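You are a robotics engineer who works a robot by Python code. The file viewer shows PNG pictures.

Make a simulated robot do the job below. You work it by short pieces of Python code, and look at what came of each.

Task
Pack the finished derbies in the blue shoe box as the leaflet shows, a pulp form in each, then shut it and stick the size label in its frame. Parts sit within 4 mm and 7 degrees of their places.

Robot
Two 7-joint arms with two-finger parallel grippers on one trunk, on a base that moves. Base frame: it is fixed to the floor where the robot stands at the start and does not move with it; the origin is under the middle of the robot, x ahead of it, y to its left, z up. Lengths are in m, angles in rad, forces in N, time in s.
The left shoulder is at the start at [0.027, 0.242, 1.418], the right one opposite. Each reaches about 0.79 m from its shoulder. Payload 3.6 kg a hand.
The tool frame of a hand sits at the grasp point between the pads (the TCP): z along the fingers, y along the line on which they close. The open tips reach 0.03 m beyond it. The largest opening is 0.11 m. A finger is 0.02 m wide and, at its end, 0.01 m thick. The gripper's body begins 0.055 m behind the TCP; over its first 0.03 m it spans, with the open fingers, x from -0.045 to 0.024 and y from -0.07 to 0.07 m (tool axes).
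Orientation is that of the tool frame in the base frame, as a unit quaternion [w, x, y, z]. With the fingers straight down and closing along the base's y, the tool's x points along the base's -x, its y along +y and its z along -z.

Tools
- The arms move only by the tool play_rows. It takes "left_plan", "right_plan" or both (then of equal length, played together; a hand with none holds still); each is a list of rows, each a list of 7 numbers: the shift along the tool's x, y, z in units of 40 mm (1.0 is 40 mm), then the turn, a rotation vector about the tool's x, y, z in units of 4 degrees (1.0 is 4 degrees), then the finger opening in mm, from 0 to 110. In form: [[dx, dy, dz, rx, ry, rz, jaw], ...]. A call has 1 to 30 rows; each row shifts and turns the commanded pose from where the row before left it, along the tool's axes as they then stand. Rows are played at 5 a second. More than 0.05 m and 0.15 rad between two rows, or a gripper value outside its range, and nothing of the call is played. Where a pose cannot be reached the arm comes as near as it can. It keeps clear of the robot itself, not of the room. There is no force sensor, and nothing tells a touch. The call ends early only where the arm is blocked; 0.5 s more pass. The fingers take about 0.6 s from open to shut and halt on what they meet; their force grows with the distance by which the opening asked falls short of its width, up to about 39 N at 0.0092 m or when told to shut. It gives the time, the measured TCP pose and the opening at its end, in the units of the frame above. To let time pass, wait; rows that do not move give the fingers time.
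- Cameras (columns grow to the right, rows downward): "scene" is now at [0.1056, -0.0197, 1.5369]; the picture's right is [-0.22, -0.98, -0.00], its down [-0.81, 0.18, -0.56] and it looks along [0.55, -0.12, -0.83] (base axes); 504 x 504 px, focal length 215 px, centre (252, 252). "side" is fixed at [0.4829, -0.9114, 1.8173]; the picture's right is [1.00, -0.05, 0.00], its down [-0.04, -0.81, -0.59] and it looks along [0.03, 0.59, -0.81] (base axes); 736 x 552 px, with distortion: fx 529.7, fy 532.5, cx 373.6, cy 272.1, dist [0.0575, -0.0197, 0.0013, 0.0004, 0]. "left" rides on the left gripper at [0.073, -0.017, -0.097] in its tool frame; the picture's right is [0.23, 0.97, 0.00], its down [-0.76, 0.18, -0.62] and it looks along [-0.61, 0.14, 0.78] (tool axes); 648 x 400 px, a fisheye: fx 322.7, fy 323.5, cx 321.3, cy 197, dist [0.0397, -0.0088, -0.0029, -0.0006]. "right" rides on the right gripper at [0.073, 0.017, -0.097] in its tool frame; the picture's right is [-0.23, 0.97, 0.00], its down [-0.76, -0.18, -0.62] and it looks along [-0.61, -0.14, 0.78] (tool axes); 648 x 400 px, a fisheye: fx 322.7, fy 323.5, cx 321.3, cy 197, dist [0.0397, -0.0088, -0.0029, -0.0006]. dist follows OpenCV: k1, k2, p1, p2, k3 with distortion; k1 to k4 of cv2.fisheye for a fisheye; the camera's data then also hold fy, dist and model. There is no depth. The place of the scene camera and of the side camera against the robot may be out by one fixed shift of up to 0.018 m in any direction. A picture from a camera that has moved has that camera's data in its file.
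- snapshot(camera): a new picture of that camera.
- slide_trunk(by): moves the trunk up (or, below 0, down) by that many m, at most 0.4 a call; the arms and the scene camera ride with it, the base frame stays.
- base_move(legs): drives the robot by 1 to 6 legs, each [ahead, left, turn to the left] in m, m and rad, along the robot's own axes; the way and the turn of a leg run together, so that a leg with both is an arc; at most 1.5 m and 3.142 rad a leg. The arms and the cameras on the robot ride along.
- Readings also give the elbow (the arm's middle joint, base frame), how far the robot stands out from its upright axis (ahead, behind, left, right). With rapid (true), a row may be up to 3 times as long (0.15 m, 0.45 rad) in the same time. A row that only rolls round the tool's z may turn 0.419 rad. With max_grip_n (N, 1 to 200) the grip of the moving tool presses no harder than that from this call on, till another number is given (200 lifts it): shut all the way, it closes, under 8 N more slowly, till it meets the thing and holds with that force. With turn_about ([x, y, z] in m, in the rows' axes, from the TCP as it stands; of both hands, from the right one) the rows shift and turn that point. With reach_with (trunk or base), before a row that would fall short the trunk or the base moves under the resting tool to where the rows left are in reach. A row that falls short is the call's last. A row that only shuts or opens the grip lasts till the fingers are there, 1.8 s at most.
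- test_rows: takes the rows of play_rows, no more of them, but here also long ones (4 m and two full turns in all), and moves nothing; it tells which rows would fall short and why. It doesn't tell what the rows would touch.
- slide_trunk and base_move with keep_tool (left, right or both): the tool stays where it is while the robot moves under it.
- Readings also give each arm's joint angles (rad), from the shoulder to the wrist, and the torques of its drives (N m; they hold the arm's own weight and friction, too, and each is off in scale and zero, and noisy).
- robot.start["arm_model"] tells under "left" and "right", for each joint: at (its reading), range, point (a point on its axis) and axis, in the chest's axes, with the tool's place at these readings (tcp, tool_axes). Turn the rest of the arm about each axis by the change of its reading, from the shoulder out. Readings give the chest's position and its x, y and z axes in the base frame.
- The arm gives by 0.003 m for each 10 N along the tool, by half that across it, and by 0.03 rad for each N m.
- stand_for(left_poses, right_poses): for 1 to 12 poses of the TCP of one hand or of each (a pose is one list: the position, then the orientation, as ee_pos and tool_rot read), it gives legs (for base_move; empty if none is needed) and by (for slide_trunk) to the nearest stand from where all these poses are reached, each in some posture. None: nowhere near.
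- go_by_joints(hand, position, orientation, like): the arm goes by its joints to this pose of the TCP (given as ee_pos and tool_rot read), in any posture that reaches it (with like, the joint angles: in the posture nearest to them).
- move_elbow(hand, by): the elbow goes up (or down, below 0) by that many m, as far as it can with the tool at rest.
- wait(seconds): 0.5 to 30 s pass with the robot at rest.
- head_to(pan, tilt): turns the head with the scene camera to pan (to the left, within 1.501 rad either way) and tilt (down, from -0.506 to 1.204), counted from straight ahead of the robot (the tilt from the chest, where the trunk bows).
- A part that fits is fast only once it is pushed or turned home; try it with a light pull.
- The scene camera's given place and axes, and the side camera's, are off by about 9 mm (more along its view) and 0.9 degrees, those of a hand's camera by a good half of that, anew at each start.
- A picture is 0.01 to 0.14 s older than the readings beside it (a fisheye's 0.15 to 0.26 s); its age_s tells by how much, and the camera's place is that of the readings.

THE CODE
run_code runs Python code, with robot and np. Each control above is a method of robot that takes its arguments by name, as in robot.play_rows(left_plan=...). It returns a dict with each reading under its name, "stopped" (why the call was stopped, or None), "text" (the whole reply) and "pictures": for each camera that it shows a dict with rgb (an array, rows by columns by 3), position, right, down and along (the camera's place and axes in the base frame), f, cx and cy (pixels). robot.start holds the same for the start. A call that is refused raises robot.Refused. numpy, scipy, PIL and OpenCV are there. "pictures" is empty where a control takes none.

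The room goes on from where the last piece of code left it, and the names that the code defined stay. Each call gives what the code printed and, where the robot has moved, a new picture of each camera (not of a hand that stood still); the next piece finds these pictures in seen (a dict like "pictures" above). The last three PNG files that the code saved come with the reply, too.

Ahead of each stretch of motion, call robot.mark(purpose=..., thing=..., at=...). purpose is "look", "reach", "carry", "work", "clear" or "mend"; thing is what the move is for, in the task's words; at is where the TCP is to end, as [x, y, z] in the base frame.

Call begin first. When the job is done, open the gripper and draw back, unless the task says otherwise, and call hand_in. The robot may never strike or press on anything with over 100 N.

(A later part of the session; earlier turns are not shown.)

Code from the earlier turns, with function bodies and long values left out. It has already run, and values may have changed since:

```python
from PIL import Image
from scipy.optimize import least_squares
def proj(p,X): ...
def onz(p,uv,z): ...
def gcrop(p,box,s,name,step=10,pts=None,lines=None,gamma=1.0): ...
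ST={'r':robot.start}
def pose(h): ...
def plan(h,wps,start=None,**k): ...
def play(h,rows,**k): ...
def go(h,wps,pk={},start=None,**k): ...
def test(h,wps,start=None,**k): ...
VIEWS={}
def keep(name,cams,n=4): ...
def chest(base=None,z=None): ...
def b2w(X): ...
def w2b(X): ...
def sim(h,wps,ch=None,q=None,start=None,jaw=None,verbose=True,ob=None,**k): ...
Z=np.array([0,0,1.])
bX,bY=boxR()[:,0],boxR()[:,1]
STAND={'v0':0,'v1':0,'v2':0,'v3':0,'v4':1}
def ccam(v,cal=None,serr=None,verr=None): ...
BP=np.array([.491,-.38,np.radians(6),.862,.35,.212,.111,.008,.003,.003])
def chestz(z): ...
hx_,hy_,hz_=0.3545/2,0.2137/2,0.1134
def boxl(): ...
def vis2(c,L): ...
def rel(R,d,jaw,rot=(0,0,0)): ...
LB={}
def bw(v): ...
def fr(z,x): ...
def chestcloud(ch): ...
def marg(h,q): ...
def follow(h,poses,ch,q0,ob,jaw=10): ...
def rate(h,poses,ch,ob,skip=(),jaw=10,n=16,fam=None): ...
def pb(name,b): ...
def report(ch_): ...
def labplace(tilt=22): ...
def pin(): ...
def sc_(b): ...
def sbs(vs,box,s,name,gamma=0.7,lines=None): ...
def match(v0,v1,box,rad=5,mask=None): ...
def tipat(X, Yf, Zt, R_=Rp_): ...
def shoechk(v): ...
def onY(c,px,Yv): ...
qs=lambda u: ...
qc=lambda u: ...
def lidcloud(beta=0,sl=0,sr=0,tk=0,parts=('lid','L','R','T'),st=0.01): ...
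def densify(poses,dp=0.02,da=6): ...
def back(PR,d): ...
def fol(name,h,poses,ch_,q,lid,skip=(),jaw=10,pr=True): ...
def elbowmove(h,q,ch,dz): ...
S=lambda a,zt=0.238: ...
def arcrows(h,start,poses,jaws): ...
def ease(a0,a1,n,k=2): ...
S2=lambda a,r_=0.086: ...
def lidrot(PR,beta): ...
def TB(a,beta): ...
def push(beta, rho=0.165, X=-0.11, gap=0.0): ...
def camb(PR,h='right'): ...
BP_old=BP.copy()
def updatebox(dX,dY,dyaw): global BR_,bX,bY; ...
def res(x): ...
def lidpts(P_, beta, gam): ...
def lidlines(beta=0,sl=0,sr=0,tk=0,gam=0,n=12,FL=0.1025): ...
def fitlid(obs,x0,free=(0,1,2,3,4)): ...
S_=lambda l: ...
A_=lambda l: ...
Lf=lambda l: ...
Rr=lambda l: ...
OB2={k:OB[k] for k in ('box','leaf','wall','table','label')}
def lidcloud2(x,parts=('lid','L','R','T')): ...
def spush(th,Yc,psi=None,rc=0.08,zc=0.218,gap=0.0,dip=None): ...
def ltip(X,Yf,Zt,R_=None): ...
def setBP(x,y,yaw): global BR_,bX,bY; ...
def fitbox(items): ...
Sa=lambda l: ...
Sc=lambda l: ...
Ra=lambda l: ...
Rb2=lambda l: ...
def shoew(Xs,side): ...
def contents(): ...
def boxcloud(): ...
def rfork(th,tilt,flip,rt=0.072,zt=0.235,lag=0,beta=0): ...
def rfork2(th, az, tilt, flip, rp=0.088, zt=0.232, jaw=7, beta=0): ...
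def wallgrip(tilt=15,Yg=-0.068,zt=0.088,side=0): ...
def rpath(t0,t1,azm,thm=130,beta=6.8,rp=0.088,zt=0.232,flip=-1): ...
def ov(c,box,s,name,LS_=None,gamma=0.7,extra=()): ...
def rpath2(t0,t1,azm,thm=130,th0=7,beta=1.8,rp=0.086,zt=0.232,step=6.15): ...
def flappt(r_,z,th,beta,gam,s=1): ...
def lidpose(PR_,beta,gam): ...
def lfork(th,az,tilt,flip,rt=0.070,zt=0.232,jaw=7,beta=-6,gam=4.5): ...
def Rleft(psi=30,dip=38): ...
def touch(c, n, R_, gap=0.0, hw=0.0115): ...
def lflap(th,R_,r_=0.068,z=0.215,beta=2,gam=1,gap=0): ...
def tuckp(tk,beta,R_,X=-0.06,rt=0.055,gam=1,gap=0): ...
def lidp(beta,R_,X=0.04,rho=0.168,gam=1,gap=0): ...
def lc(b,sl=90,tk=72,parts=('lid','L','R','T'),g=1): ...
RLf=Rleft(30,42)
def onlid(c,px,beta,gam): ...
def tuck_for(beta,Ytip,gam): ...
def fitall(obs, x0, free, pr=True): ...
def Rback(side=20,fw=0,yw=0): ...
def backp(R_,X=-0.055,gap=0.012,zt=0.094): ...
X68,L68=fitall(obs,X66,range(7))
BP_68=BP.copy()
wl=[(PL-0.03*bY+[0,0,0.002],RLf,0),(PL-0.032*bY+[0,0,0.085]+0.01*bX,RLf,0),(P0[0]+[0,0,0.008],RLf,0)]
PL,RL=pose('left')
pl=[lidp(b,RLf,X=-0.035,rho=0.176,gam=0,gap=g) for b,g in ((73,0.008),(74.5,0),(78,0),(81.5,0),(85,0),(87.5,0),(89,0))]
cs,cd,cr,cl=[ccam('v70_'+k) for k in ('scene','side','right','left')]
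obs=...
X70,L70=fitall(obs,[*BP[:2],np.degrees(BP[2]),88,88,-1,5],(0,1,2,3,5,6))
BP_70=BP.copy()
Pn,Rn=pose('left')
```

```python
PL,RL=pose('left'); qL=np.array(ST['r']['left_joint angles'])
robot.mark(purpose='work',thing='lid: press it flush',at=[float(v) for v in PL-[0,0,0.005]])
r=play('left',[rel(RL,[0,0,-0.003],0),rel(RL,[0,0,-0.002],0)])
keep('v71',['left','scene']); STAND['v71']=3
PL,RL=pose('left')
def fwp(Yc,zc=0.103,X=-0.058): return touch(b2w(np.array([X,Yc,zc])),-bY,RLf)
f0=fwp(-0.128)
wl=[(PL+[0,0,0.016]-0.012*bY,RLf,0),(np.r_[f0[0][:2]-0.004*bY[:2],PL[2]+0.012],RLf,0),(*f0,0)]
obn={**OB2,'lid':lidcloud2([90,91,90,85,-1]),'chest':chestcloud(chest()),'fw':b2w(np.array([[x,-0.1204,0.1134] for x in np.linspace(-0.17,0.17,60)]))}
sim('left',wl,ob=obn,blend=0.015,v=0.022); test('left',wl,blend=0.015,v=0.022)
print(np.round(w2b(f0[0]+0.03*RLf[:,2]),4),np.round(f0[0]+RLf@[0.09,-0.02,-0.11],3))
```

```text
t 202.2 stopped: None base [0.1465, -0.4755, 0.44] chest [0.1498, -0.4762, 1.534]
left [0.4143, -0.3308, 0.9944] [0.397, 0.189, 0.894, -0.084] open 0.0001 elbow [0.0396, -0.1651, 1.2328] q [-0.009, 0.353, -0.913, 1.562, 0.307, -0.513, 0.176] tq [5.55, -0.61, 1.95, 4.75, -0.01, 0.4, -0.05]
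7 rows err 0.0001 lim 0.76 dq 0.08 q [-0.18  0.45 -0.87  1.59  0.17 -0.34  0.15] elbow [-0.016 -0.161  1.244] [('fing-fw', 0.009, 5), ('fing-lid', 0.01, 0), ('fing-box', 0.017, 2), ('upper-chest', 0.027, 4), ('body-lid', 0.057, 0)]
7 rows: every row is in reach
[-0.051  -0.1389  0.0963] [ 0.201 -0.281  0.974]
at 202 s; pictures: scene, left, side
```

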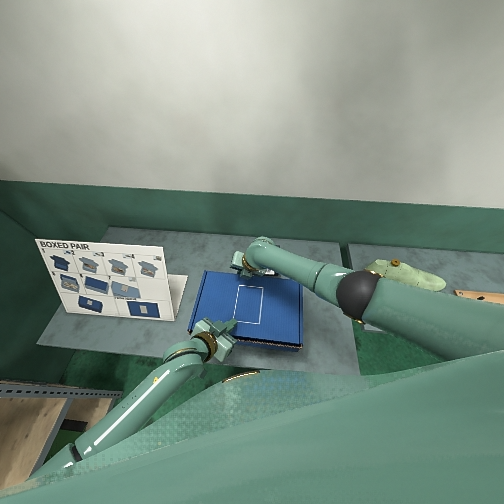

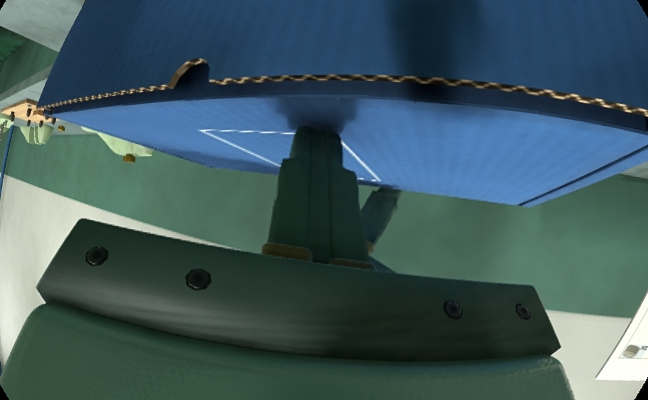

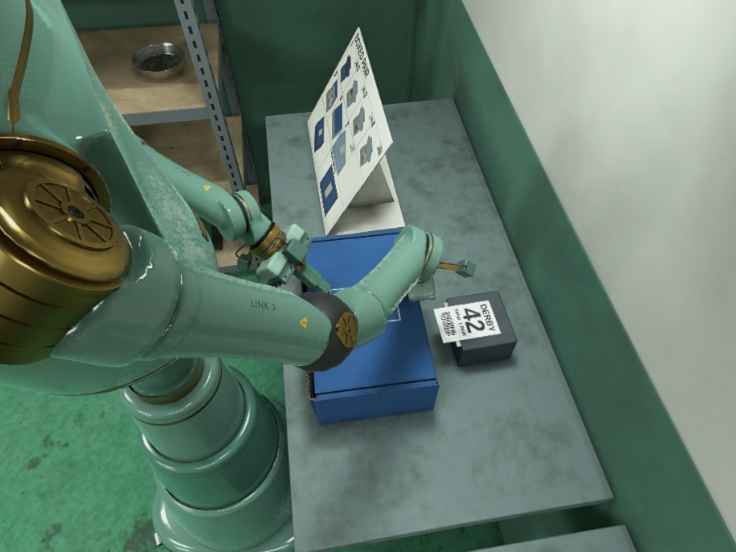

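```python
f0=fwp(-0.131)
wl=[(PL+[0,0,0.016]-0.012*bY,RLf,0),(np.r_[f0[0][:2]-0.005*bY[:2],PL[2]+0.013],RLf,0),(*f0,0)]
robot.mark(purpose='mend',thing='front wall of the blue shoe box (leaning outward): push it upright',at=[float(v) for v in fwp(-0.104)[0]])
rows=plan('left',wl,blend=0.015,v=0.022)+arcrows('left',f0,[fwp(y) for y in (-0.122,-0.114,-0.108,-0.1045)],[0]*4)
r=play('left',rows)
STAND['v72']=3; keep('v72',['right','side','scene','left'])
cs,cd,cr,cl=[ccam('v72_'+k) for k in ('scene','side','right','left')]
gcrop(cl,(0,0,648,300),2.3,'a.png',gamma=0.6,step=20); gcrop(cd,(290,200,450,430),4.5,'b.png',gamma=0.7); gcrop(cs,(180,260,310,355),10,'c.png',gamma=0.7)
```

```text
t 204.9 stopped: None base [0.1465, -0.4755, 0.44] chest [0.1495, -0.4752, 1.534]
left [0.3589, -0.3201, 0.9674] [0.399, 0.19, 0.893, -0.087] open 0.0001 elbow [0.0, -0.1633, 1.2404] q [-0.119, 0.426, -0.901, 1.552, 0.211, -0.349, 0.155] tq [6.06, -0.78, 2.61, 5.16, -0.09, 0.59, -0.03]
at 205 s; pictures: scene, left, side, a.png, b.png, c.png
```

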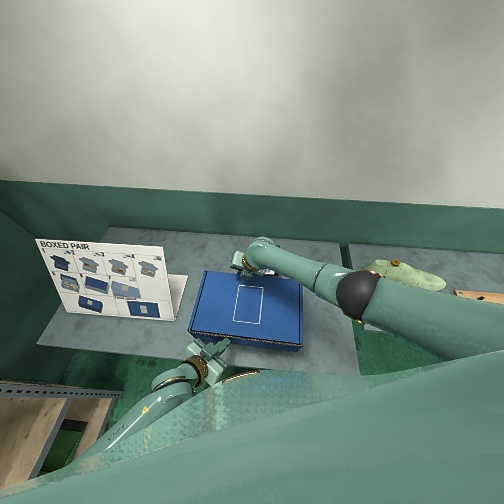

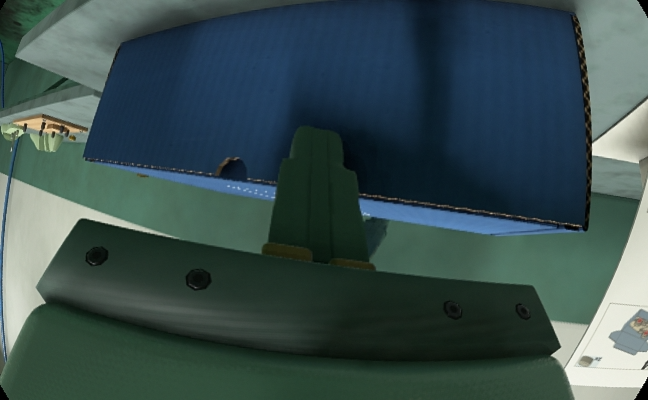

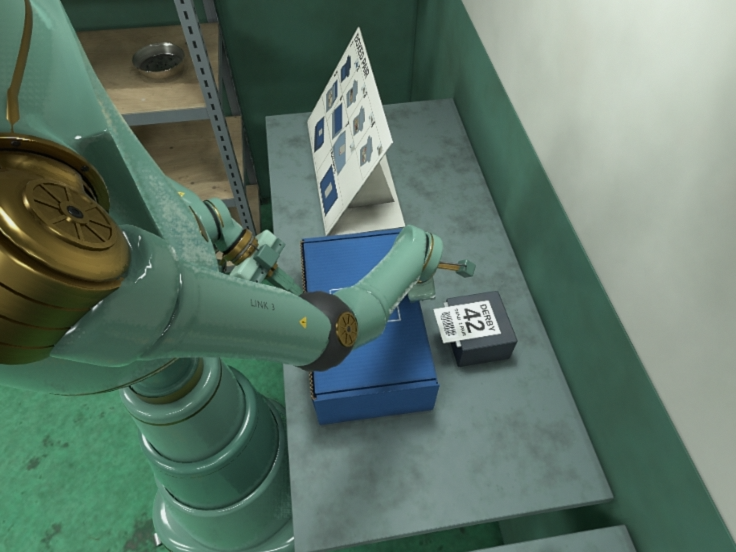

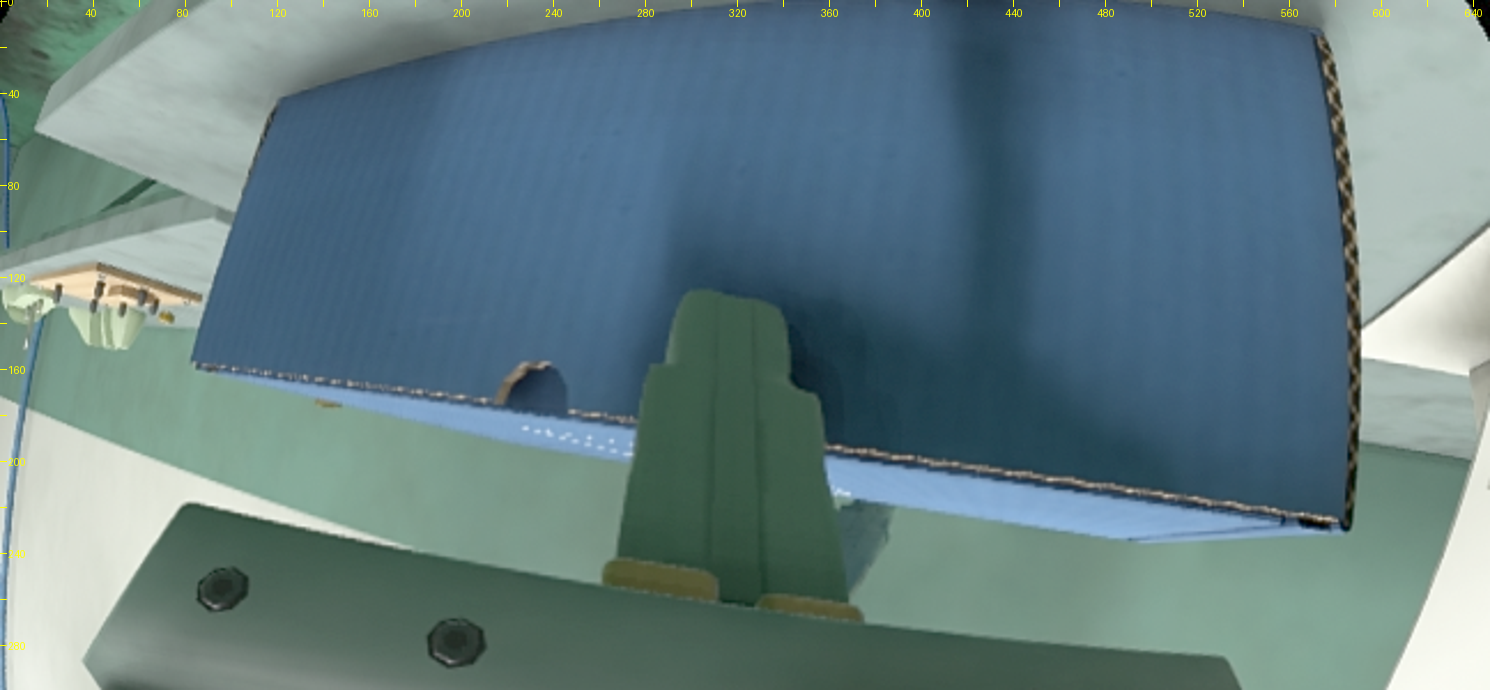

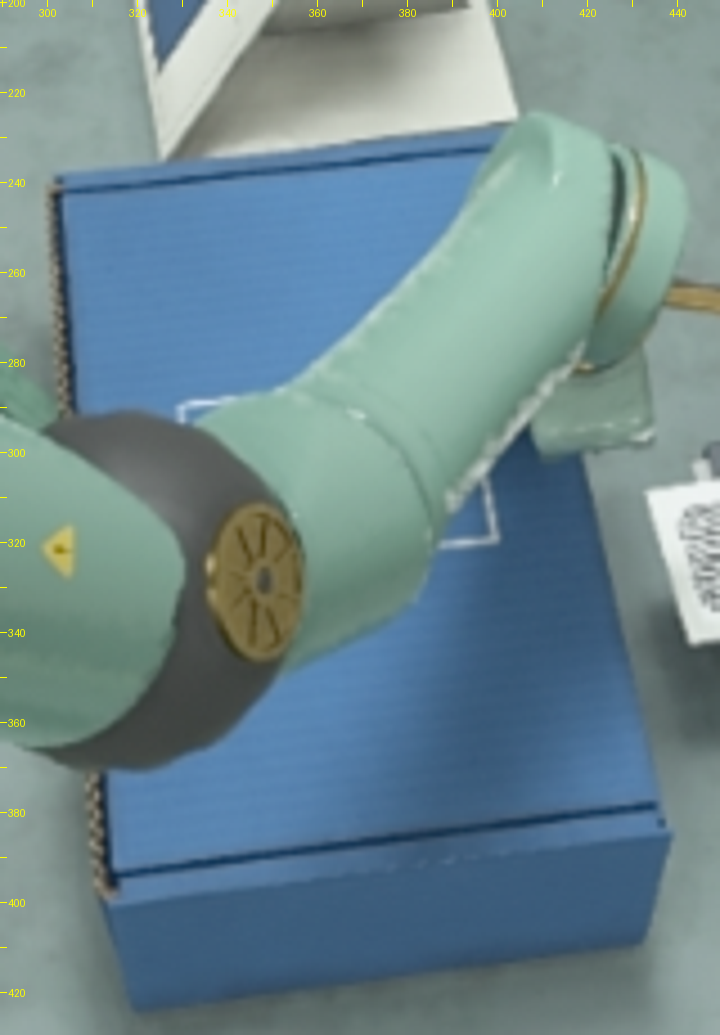

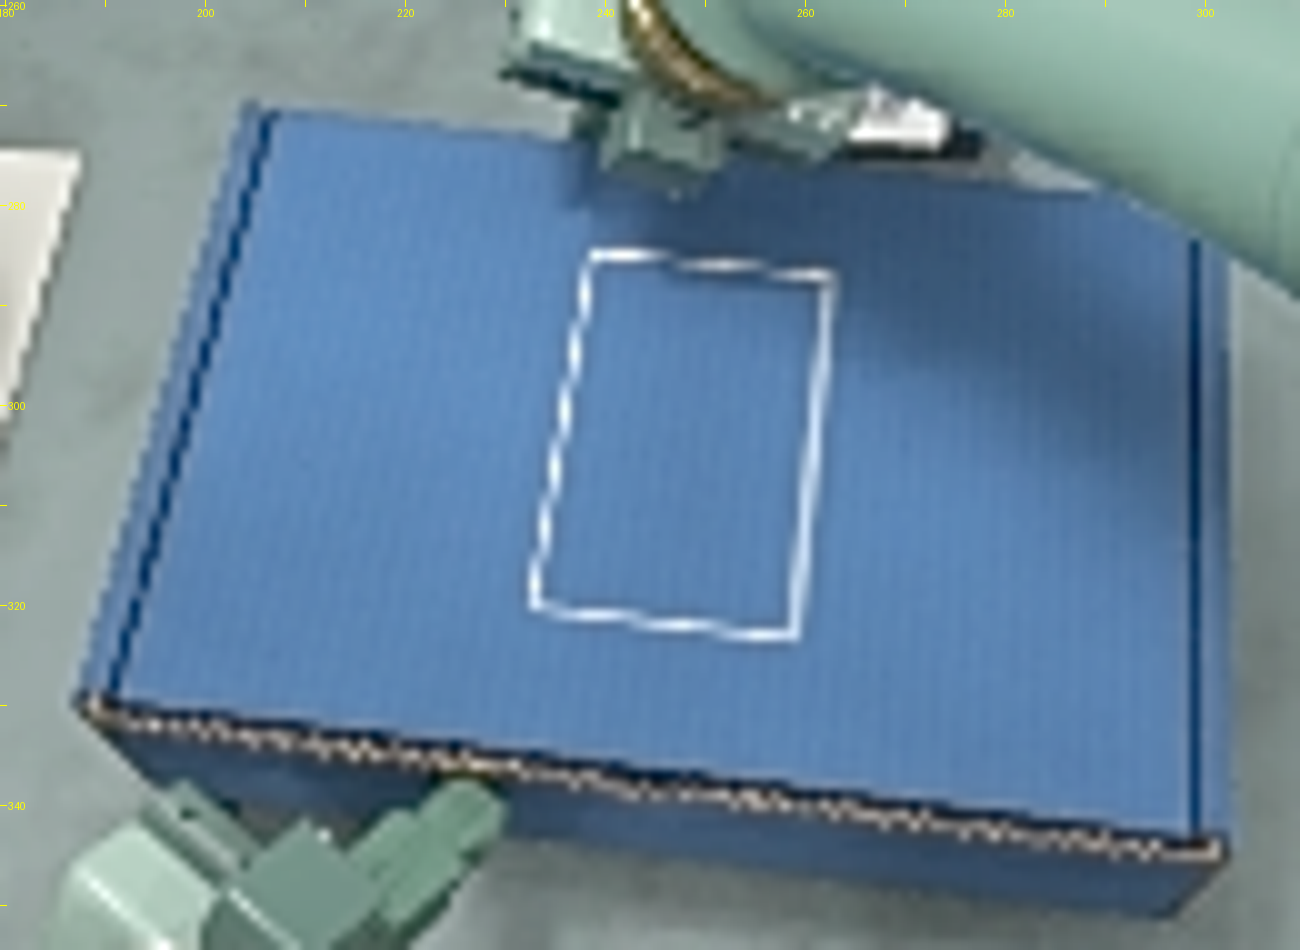

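```python
obs=[(cd,('RB',-1),(432.3,409),0.7),(cd,('RT',-1),(438.5,384.7),0.7),(cd,('RB',0),(319,424),0.7),(cd,('Fedge',-1),(314.5,392.6),1),(cd,('Fedge',0),(303.5,242.6),1),(cd,'Redge',[(340,389.6),(420,379)],1),(cd,'Bedge',[(423,320),(433,368)],0.7),(cd,('FW',-1),(311,398.5),0.7),(cd,'FW',[(300.3,245),(302.3,280)],0.7),(cd,'LT',[(302,238.6),(390,228.2)],0.7),
 (cs,'Fedge',[(200,330.6),(240,336),(290,342.3)],1),(cs,('RB',0),(296.3,351),0.7),(cs,'FB',[(245,344.8),(280,349.2)],0.7),(cs,'FW',[(200,333.3),(240,338.6),(280,343.7)],0.7),(cs,'LT',[(203.5,270),(187,329.5)],0.7),(cs,'RT',[(302.3,290),(302.5,340)],0.7),
 (cl,'FW',[(100,158.7),(200,171.3),(400,197.5),(560,221.3)],0.4),(cl,'Fedge',[(400,202.5),(540,223)],0.4),(cl,'FB',[(140,35.5),(240,10),(540,8.5)],0.4),(cl,('FB',0),(575,13),0.4),(cl,('LT',0),(587.5,229.5),0.4)]
X72,L72=fitall(obs,[*BP[:2],np.degrees(BP[2]),90,88,-1,2],(0,1,2,3,5,6)); BP_72=BP.copy(); OB2['box']=boxcloud()
print('front edge',np.round(w2b(L72['Fedge'][12]),4))
gcrop(cl,(480,150,610,250),10,'a.png',gamma=0.6,lines=vis2(cl,[L72[k] for k in ('FW','Fedge','LT','Ledge')]))
```

```text
dX,dY vs v52 [-0.0014 -0.0013] dyaw -1.1 beta,tk,gam,phi [90.3 88.  -2.4  4.2] 
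res [ 0.5  0.4  0.4 -0.2  0.9  0.1 -0.7 -0.1 -0.1 -0.1 -0.5  0.1 -1.  -0.7
 -0.6  0.2 -0.   0.2 -1.3 -1.2  1.   1.2  0.9  0.4 -0.8  1.3  1.1  0.8
  0.8  0.7 -0.8 -1.5 -0.3 -0.4 -0.5 -0.8 -0.9 -1.3 -0.2 -0.3 -0.9 -0.4
 -1.8  1.1 -0.8  0.4 -2. ]
tip outer [ 0.    -0.111  0.034] wall outer [ 0.     -0.1151  0.1134]
front edge [-0.     -0.108   0.1157]
at 205 s; pictures: a.png
```

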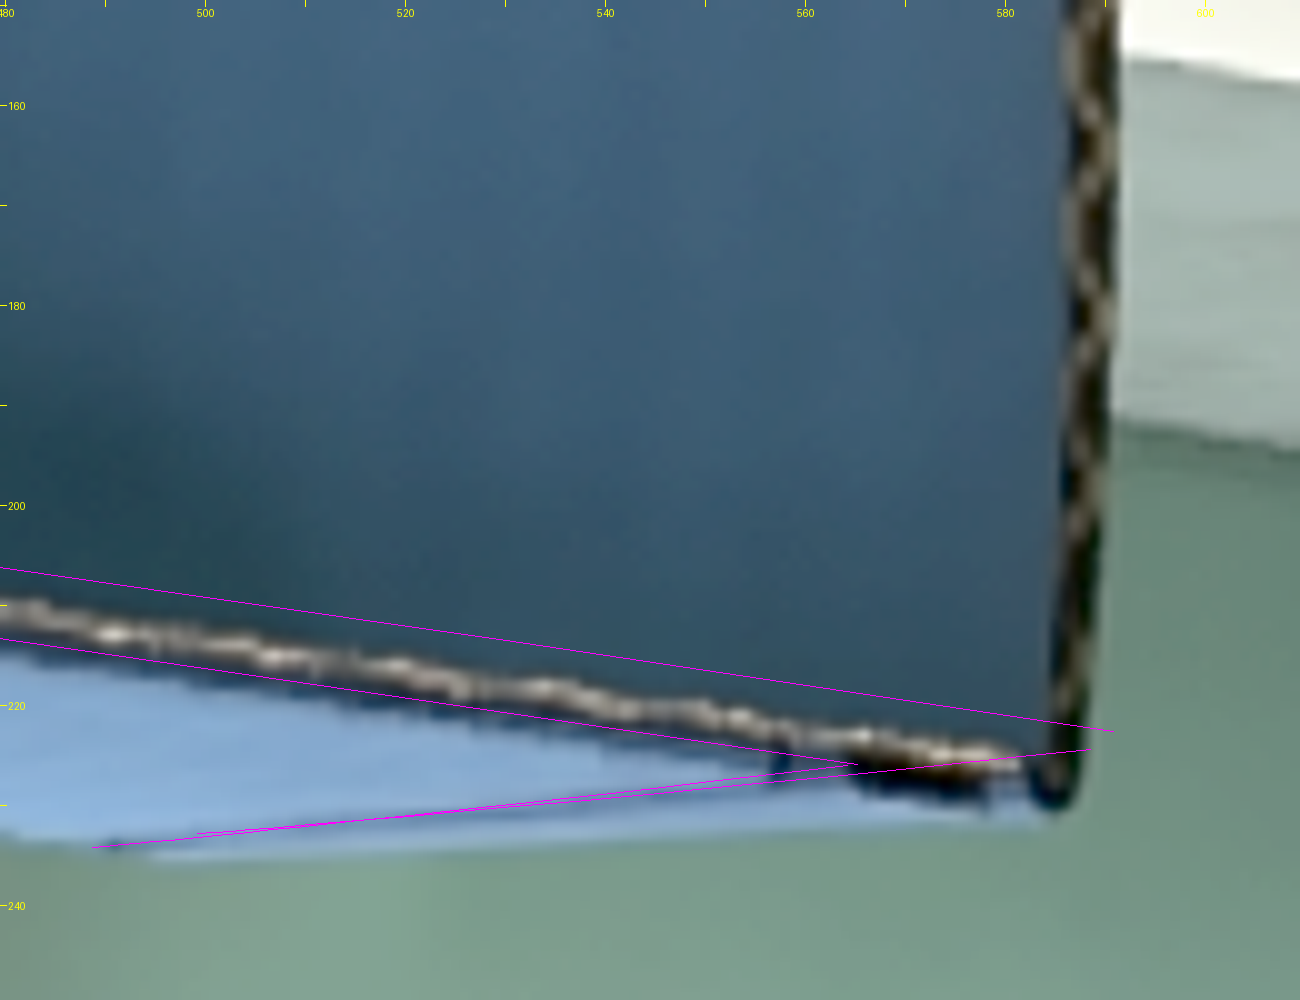

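```python
ks=[k for k in VIEWS if k.endswith('_side')]; print(ks[:6])
setBP(*BP_old[:3]); c0=ccam(ks[0]); 
pR0=np.asarray(proj(c0,b2w(np.array([hx_,-hy_,hz_])))).ravel(); pL0=np.asarray(proj(c0,b2w(np.array([-hx_,-hy_,hz_])))).ravel(); L0=vis2(c0,boxl())
setBP(*BP_70[:3]); pR1=np.asarray(proj(cd,b2w(np.array([hx_,-hy_,hz_])))).ravel(); pL1=np.asarray(proj(cd,b2w(np.array([-hx_,-hy_,hz_])))).ravel(); L1=vis2(cd,boxl())
im=Image.new('RGB',(1600,1200))
for j,(c,p,L) in enumerate(((c0,pR0,L0),(cd,pR1,L1),(c0,pL0,L0),(cd,pL1,L1))):
    bx=(int(p[0])-10,int(p[1])-(20 if j<2 else 10),int(p[0])+15,int(p[1])+(17 if j<2 else 27))
    im.paste(gcrop(c,bx,16,None,gamma=0.7,step=5),(400*j,0)); im.paste(gcrop(c,bx,16,None,gamma=0.7,step=5,lines=L),(400*j,600))
im.save('a.png')
```

```text
['v0_side', 'v1_side', 'v2_side', 'v3_side', 'v4_side', 'v5_side']
at 205 s; pictures: a.png
```

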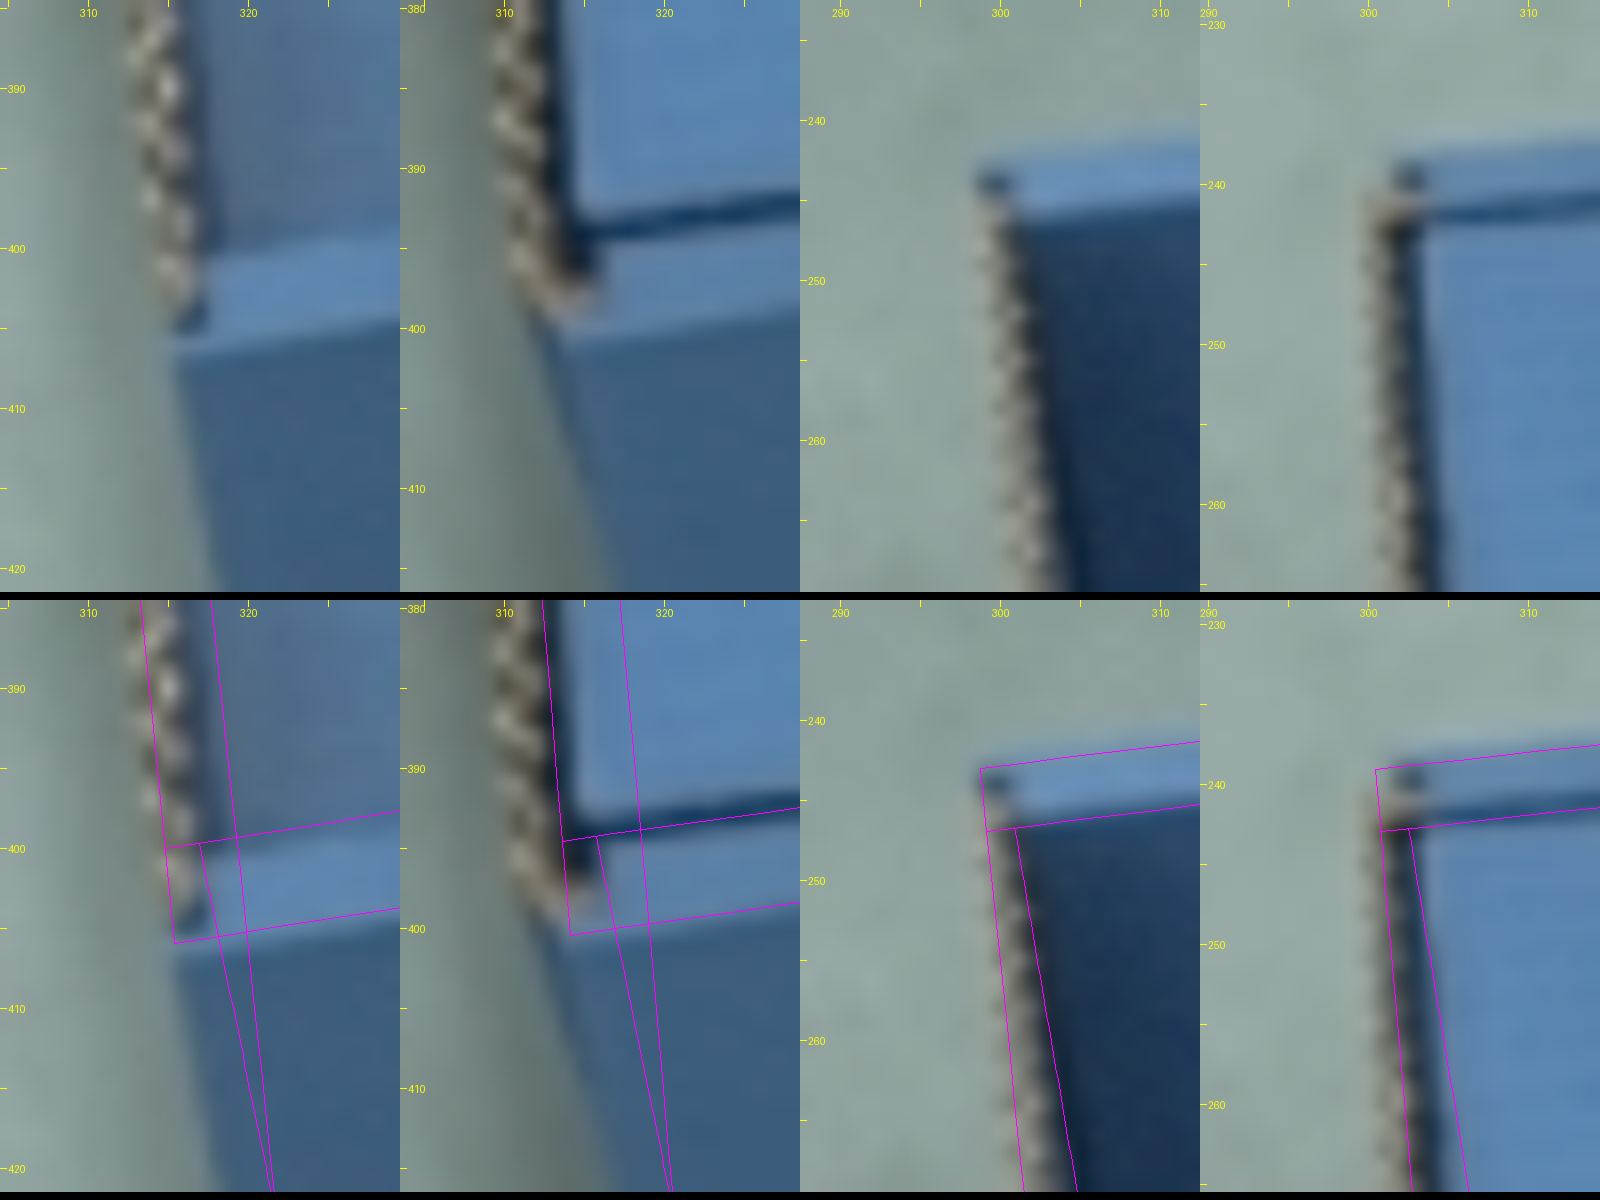

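```python
setBP(*BP_70[:3]); OB2['box']=boxcloud()
PL,RL=pose('left')
r=play('left',[rel(RL,0.003*bY,0),rel(RL,0.0025*bY,0)])
STAND['v73']=3; keep('v73',['side','scene','left'])
def corners(views,name):
    im=Image.new('RGB',(400*len(views),1200))
    for j,v in enumerate(views):
        c=ccam(v+'_side')
        im.paste(gcrop(c,(304,379,329,416),16,None,gamma=0.7,step=5),(400*j,0)); im.paste(gcrop(c,(291,229,316,266),16,None,gamma=0.7,step=5),(400*j,600))
    im.save(name)
corners(['v70','v72','v73'],'a.png')
```

```text
t 205.6 stopped: None base [0.1465, -0.4755, 0.44] chest [0.1484, -0.475, 1.5334]
left [0.3623, -0.3197, 0.9672] [0.398, 0.191, 0.893, -0.089] open 0.0001 elbow [0.0073, -0.1568, 1.2393] q [-0.105, 0.424, -0.909, 1.545, 0.223, -0.354, 0.157] tq [9.45, 0.02, 4.75, 5.66, -0.32, 1.01, 0.01]
at 206 s; pictures: scene, left, side, a.png
```

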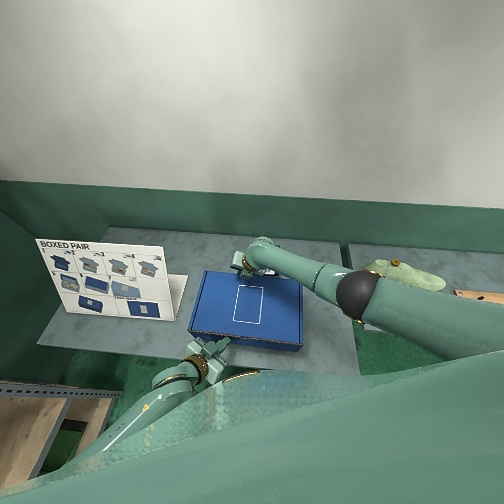

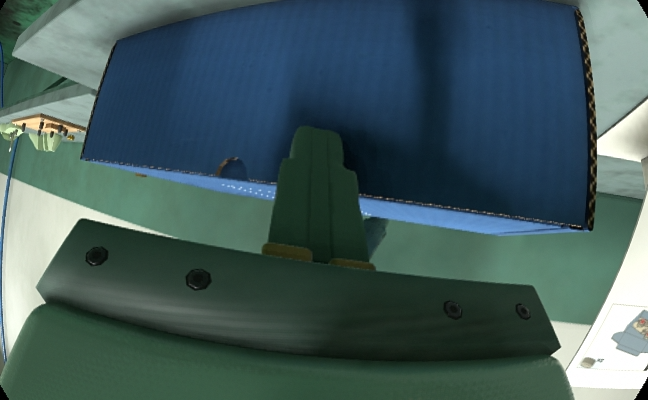

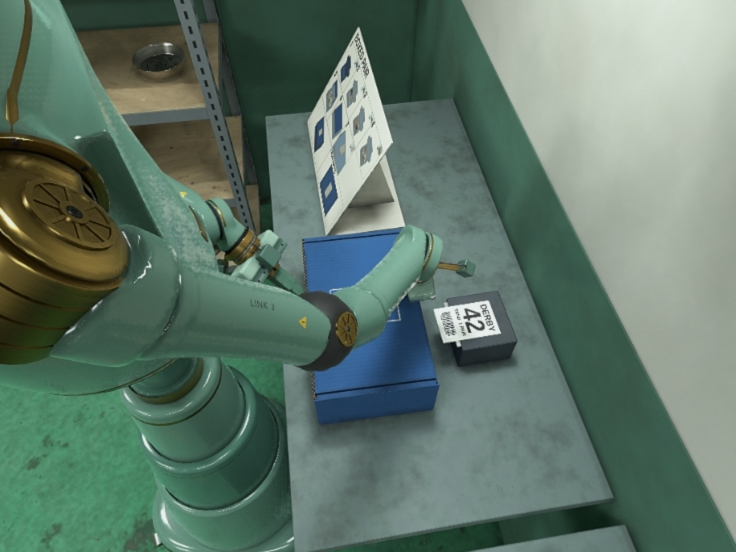

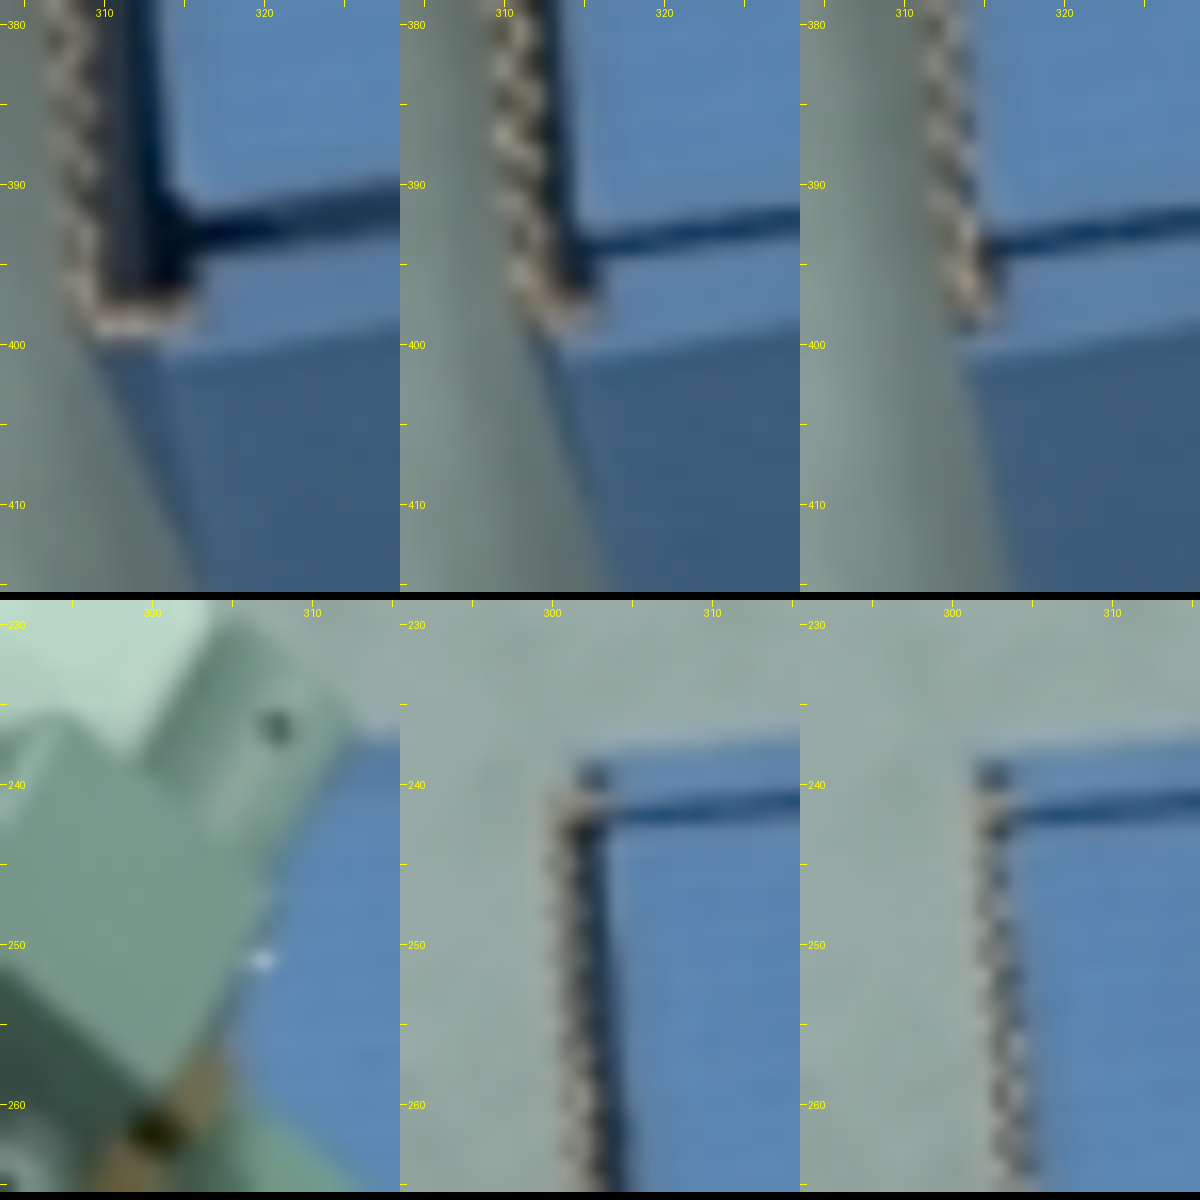

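```python
c65=ccam('v65_right'); c59=ccam('v59_right'); c49=ccam('v49_left'); c53=ccam('v53_right'); c50=ccam('v50_right')
a=gcrop(c65,(370,0,648,160),3.2,None,gamma=1.0,step=20); b=gcrop(c49,(110,30,240,170),5,None); c=gcrop(c53,(320,0,470,110),5.5,None); d=gcrop(c50,(280,0,430,70),5.5,None)
im=Image.new('RGB',(1560,1250)); im.paste(a,(0,0)); im.paste(b,(900,0)); im.paste(c,(0,530)); im.paste(d,(730,860)); im.save('a.png')
gcrop(cd,(425,280,525,372),12,'b.png')
print(LB)
```

```text
{'farR': array([ 0.7657, -0.4187,  0.9243]), 'farL': array([ 0.755 , -0.3429,  0.924 ]), 'freeR': array([ 0.6524, -0.4346,  0.9242]), 'freeL': array([ 0.6426, -0.361 ,  0.9258]), 'blkFR': array([ 0.7943, -0.4344,  0.9218])}
at 206 s; pictures: a.png, b.png
```

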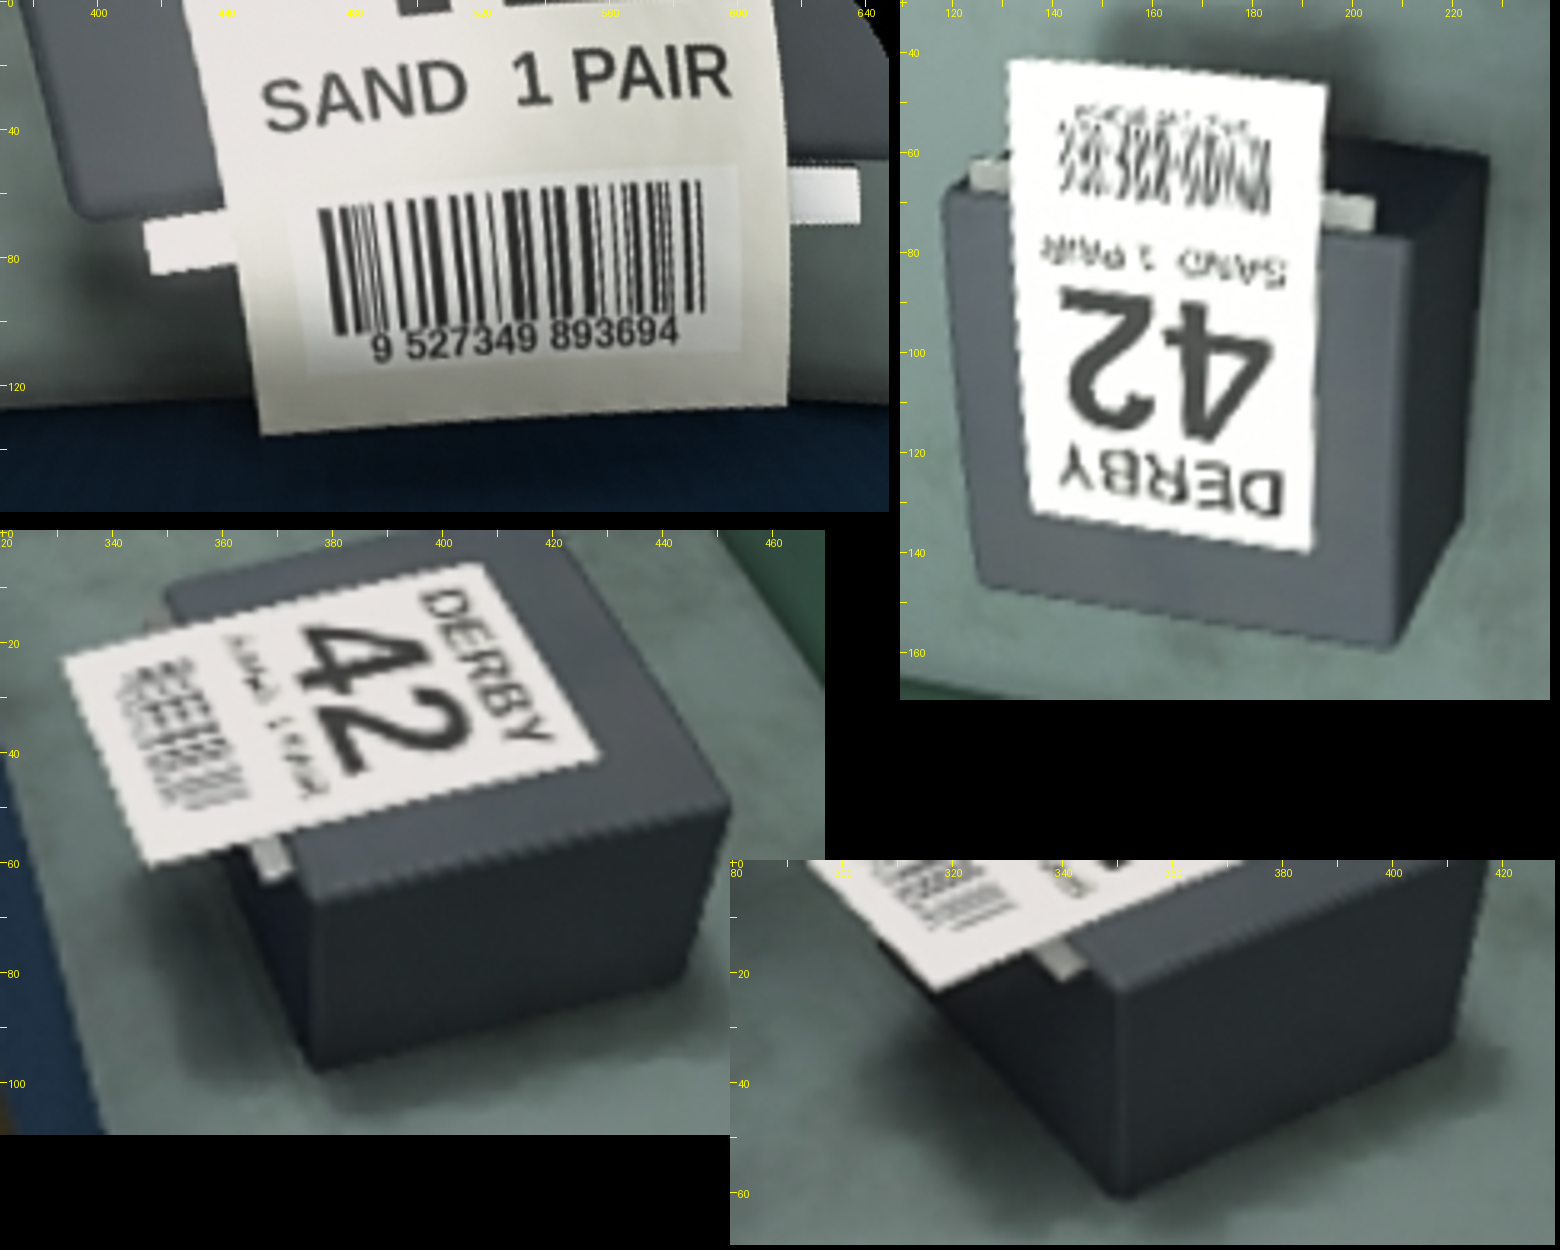

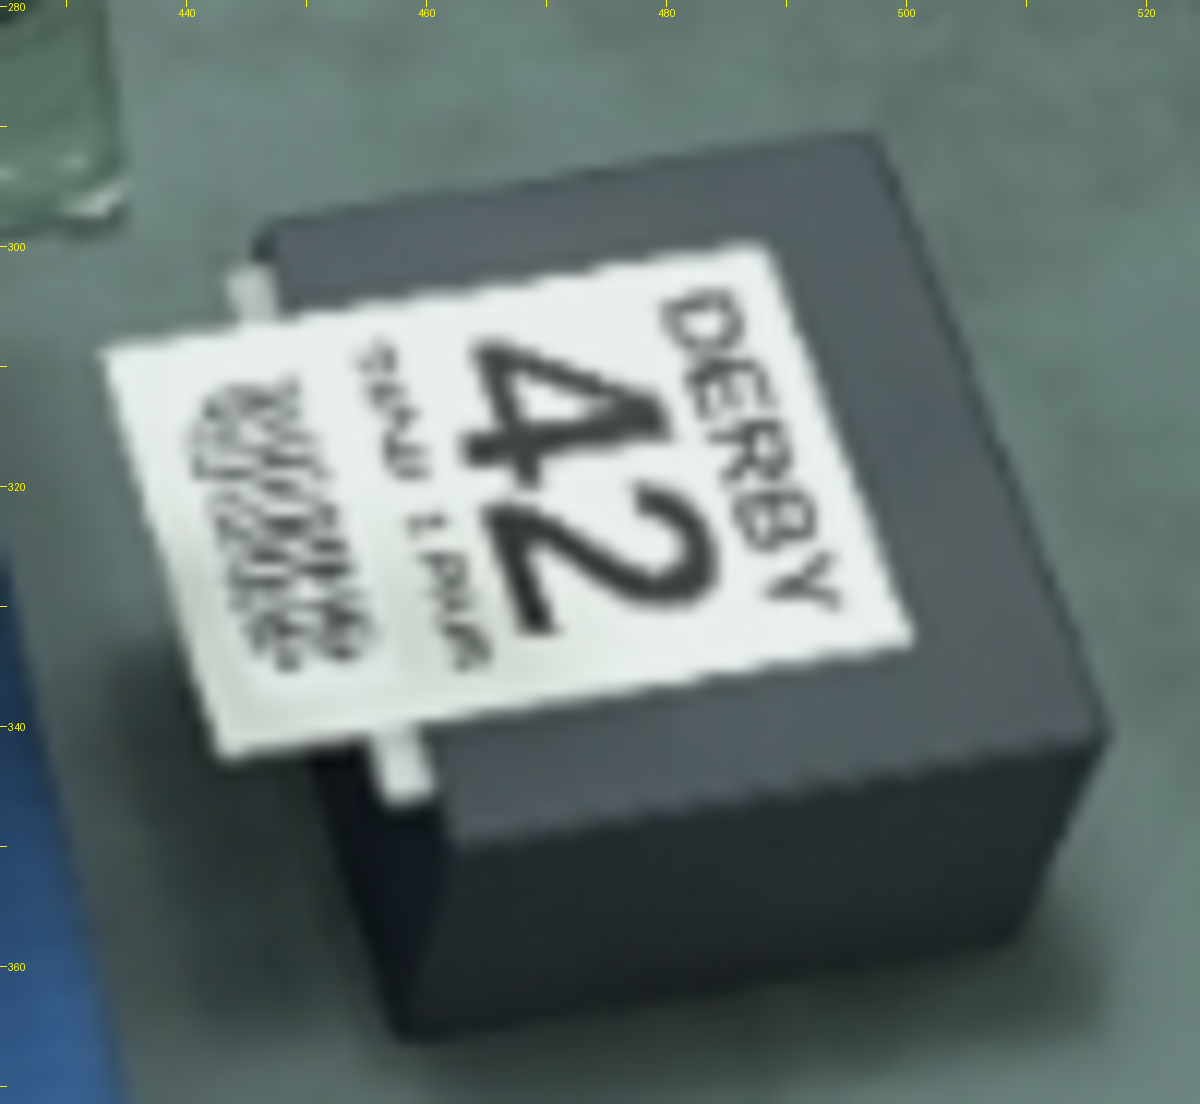

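```python
labobs=[(c65,{'freeL':(450.3,135.3),'freeR':(615,126)},0.5),(c49,{'freeR':(131,41.3),'freeL':(195,46.3),'farR':(136,131.7),'farL':(191.3,140)},0.8),
 (c53,{'freeL':(330.7,23),'freeR':(346.5,61),'farR':(428.5,41),'farL':(406.5,5.3)},0.8),(cd,{'freeL':(432.7,308.7),'freeR':(443.3,343),'farR':(500.7,332.7),'farL':(487.7,299.5)},1),(c50,{'freeR':(316.7,23.7)},0.8),(c59,{'freeL':(353.5,77.7),'freeR':(421,52)},0.7)]
SG={'freeL':(-1,-1),'freeR':(1,-1),'farR':(1,1),'farL':(-1,1)}
def labc(x):
    lY=np.array([np.cos(x[3]),np.sin(x[3]),0]); lX=np.array([np.sin(x[3]),-np.cos(x[3]),0])
    return {k:np.array(x[:3])+lX*s[0]*x[4]/2+lY*s[1]*x[5]/2 for k,s in SG.items()},lX,lY
def res(x):
    C,_,_=labc(x); return np.concatenate([w*(np.asarray(proj(c,C[k])).ravel()-p) for c,d,w in labobs for k,p in d.items()])
f=least_squares(res,[0.704,-0.39,0.924,0.13,0.076,0.114],x_scale=[.001,.001,.001,.01,.001,.001]); XL=f.x; LC,lX,lY=labc(XL)
print(np.round(XL,4),np.degrees(XL[3]),np.round(f.fun,1)); print({k:np.round(w2b(v),4) for k,v in LC.items()}, 'box yaw',np.degrees(BP[2]))
def inlab(P_): return np.array([(P_-XL[:3])@lX,(P_-XL[:3])@lY,P_[2]-XL[2]])
for nm,c,px,dz in (('barL front',c65,(416.3,85),-0.004),('barL back',c65,(414,69.3),-0.004),('barR front',c65,(638,69),-0.004),('barR back',c65,(638,52),-0.004),('blk FL',c65,(394,68),-0.001),('freeL',c65,(450.3,135.3),0),('freeR',c65,(615,126),0),('blk FR',cd,(462,349.5),-0.001),('blk BR',cd,(516.5,340.5),-0.001),('barR',cd,(456.5,346.3),-0.004)):
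    print(nm,np.round(inlab(np.asarray(onz(c,px,XL[2]+dz)).ravel()),4))
```

```text
[ 0.7031 -0.3879  0.923   0.1313  0.0768  0.1138] 7.522602643828831 [ 0.6  0.1  0.1  1.   1.2  0.4  1.   1.2  0.4  0.1  1.1  0.4  0.1 -0.4
 -0.2 -0.4 -0.2  0.3 -0.1  0.2  0.2 -0.2 -0.4 -0.6 -0.4  0.5  0.4  0.5
  1.2 -0.4  1.5  0.1  1.3 -0.3]
{'freeL': array([0.0033, 0.1401, 0.0717]), 'freeR': array([0.0801, 0.1427, 0.0717]), 'farR': array([0.0762, 0.2564, 0.0717]), 'farL': array([-0.0006,  0.2538,  0.0717])} box yaw 5.57320757656979
barL front [-0.0514 -0.0328 -0.004 ]
barL back [-0.0511 -0.0257 -0.004 ]
barR front [ 0.0514 -0.0318 -0.004 ]
barR back [ 0.0515 -0.0245 -0.004 ]
blk FL [-0.0592 -0.0233 -0.001 ]
freeL [-0.0389 -0.0567  0.    ]
freeR [ 0.0382 -0.056   0.    ]
blk FR [ 0.0588 -0.0249 -0.001 ]
blk BR [ 0.0584  0.0824 -0.001 ]
barR [ 0.049  -0.0325 -0.004 ]
at 206 s; pictures: none, as the robot has not moved
```

```python
PL,RL=pose('left'); PR,RR=pose('right'); qL=np.array(ST['r']['left_joint angles']); qR=np.array(ST['r']['right_joint angles']); ch=chest()
Rg=fr(-Z,lY); YG=-0.0465; DEP=0.0055
GP=XL[:3]+lY*YG+np.array([0,0,0.03-DEP])
lidc=lidcloud2([90,91,90,88,0])
DZ=0.12; c2=chestz(1.533-DZ)
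PLr=b2w(np.array([-0.17,-0.17,0.30]))
wl=[(PL-0.025*bY+[0,0,0.005],RLf,0),(PLr,RLf,0)]
wr=[(PR+0.012*bY+[0,0,0.012],RR,0),(PR+0.02*bY+[0,0,0.08],None,20),(GP+[0,0,DZ+0.035],Rg,96)]
obn={**OB2,'lid':lidc,'chest':chestcloud(ch)}
ql,*_=sim('left',wl,ob=obn,blend=0.02); qr,*_=sim('right',wr,ob=obn,blend=[0.012,0.05])
fol('Lrest','left',[(PLr-[0,0,DZ],RLf)]*2,c2,ql,lidc,jaw=3)
qr,*_=fol('pick','right',[(GP+[0,0,0.035],Rg),(GP,Rg)],c2,qr,lidc,jaw=96)
Rp=fr(-Z,bY); PP=b2w(np.array([0,YG,0.117+0.03+0.001]))
qr,*_=fol('carry','right',[(GP,Rg),(GP+[0,0,0.08],Rg),(PP+[0,0,0.03],Rp),(PP,Rp)],c2,qr,None,skip=('fing-label',),jaw=76)
rr=plan('right',wr,blend=[0.012,0.05],v=0.033); rl=plan('left',wl,blend=0.02,n=len(rr)); print(len(rr),robot.test_rows(left_plan=rl,right_plan=rr)['text'])
```

```text
8 rows err 0.0000 lim 0.21 dq 0.15 q [-0.21  1.01 -0.69  2.3   0.54 -0.67  0.38] elbow [-0.061 -0.026  1.35 ] [('fing-box', 0.016, 0), ('fing-lid', 0.021, 0), ('upper-chest', 0.027, 4), ('body-box', 0.069, 0), ('body-lid', 0.071, 0)]
7 rows err 0.0001 lim 0.48 dq 0.22 q [ 0.77  0.23 -0.89  1.1   1.29 -1.86 -1.63] elbow [ 0.497 -0.633  1.325] [('fing-box', 0.017, 0), ('fing-lid', 0.018, 0), ('upper-chest', 0.023, 0), ('body-lid', 0.05, 0), ('body-box', 0.053, 0)]
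  Lrest    err 0.0000 lim 0.20 dq 0.00 [-0.2  1.  -0.7  2.3  0.5 -0.7  0.4] [(0.059, 'fing-box'), (0.062, 'fing-lid')]
  pick     err 0.0000 lim 0.61 dq 0.07 [ 0.8  0.2 -0.9  1.   1.2 -1.7 -1.7] [(0.017, 'fing-label'), (0.031, 'fing-box')]
  carry    err 0.0000 lim 0.53 dq 0.08 [ 0.5  0.3 -1.1  1.8  1.4 -2.2 -0.8] [(0.031, 'fing-box'), (0.042, 'body-box')]
8 every row is in reach
at 206 s; pictures: scene, side
```

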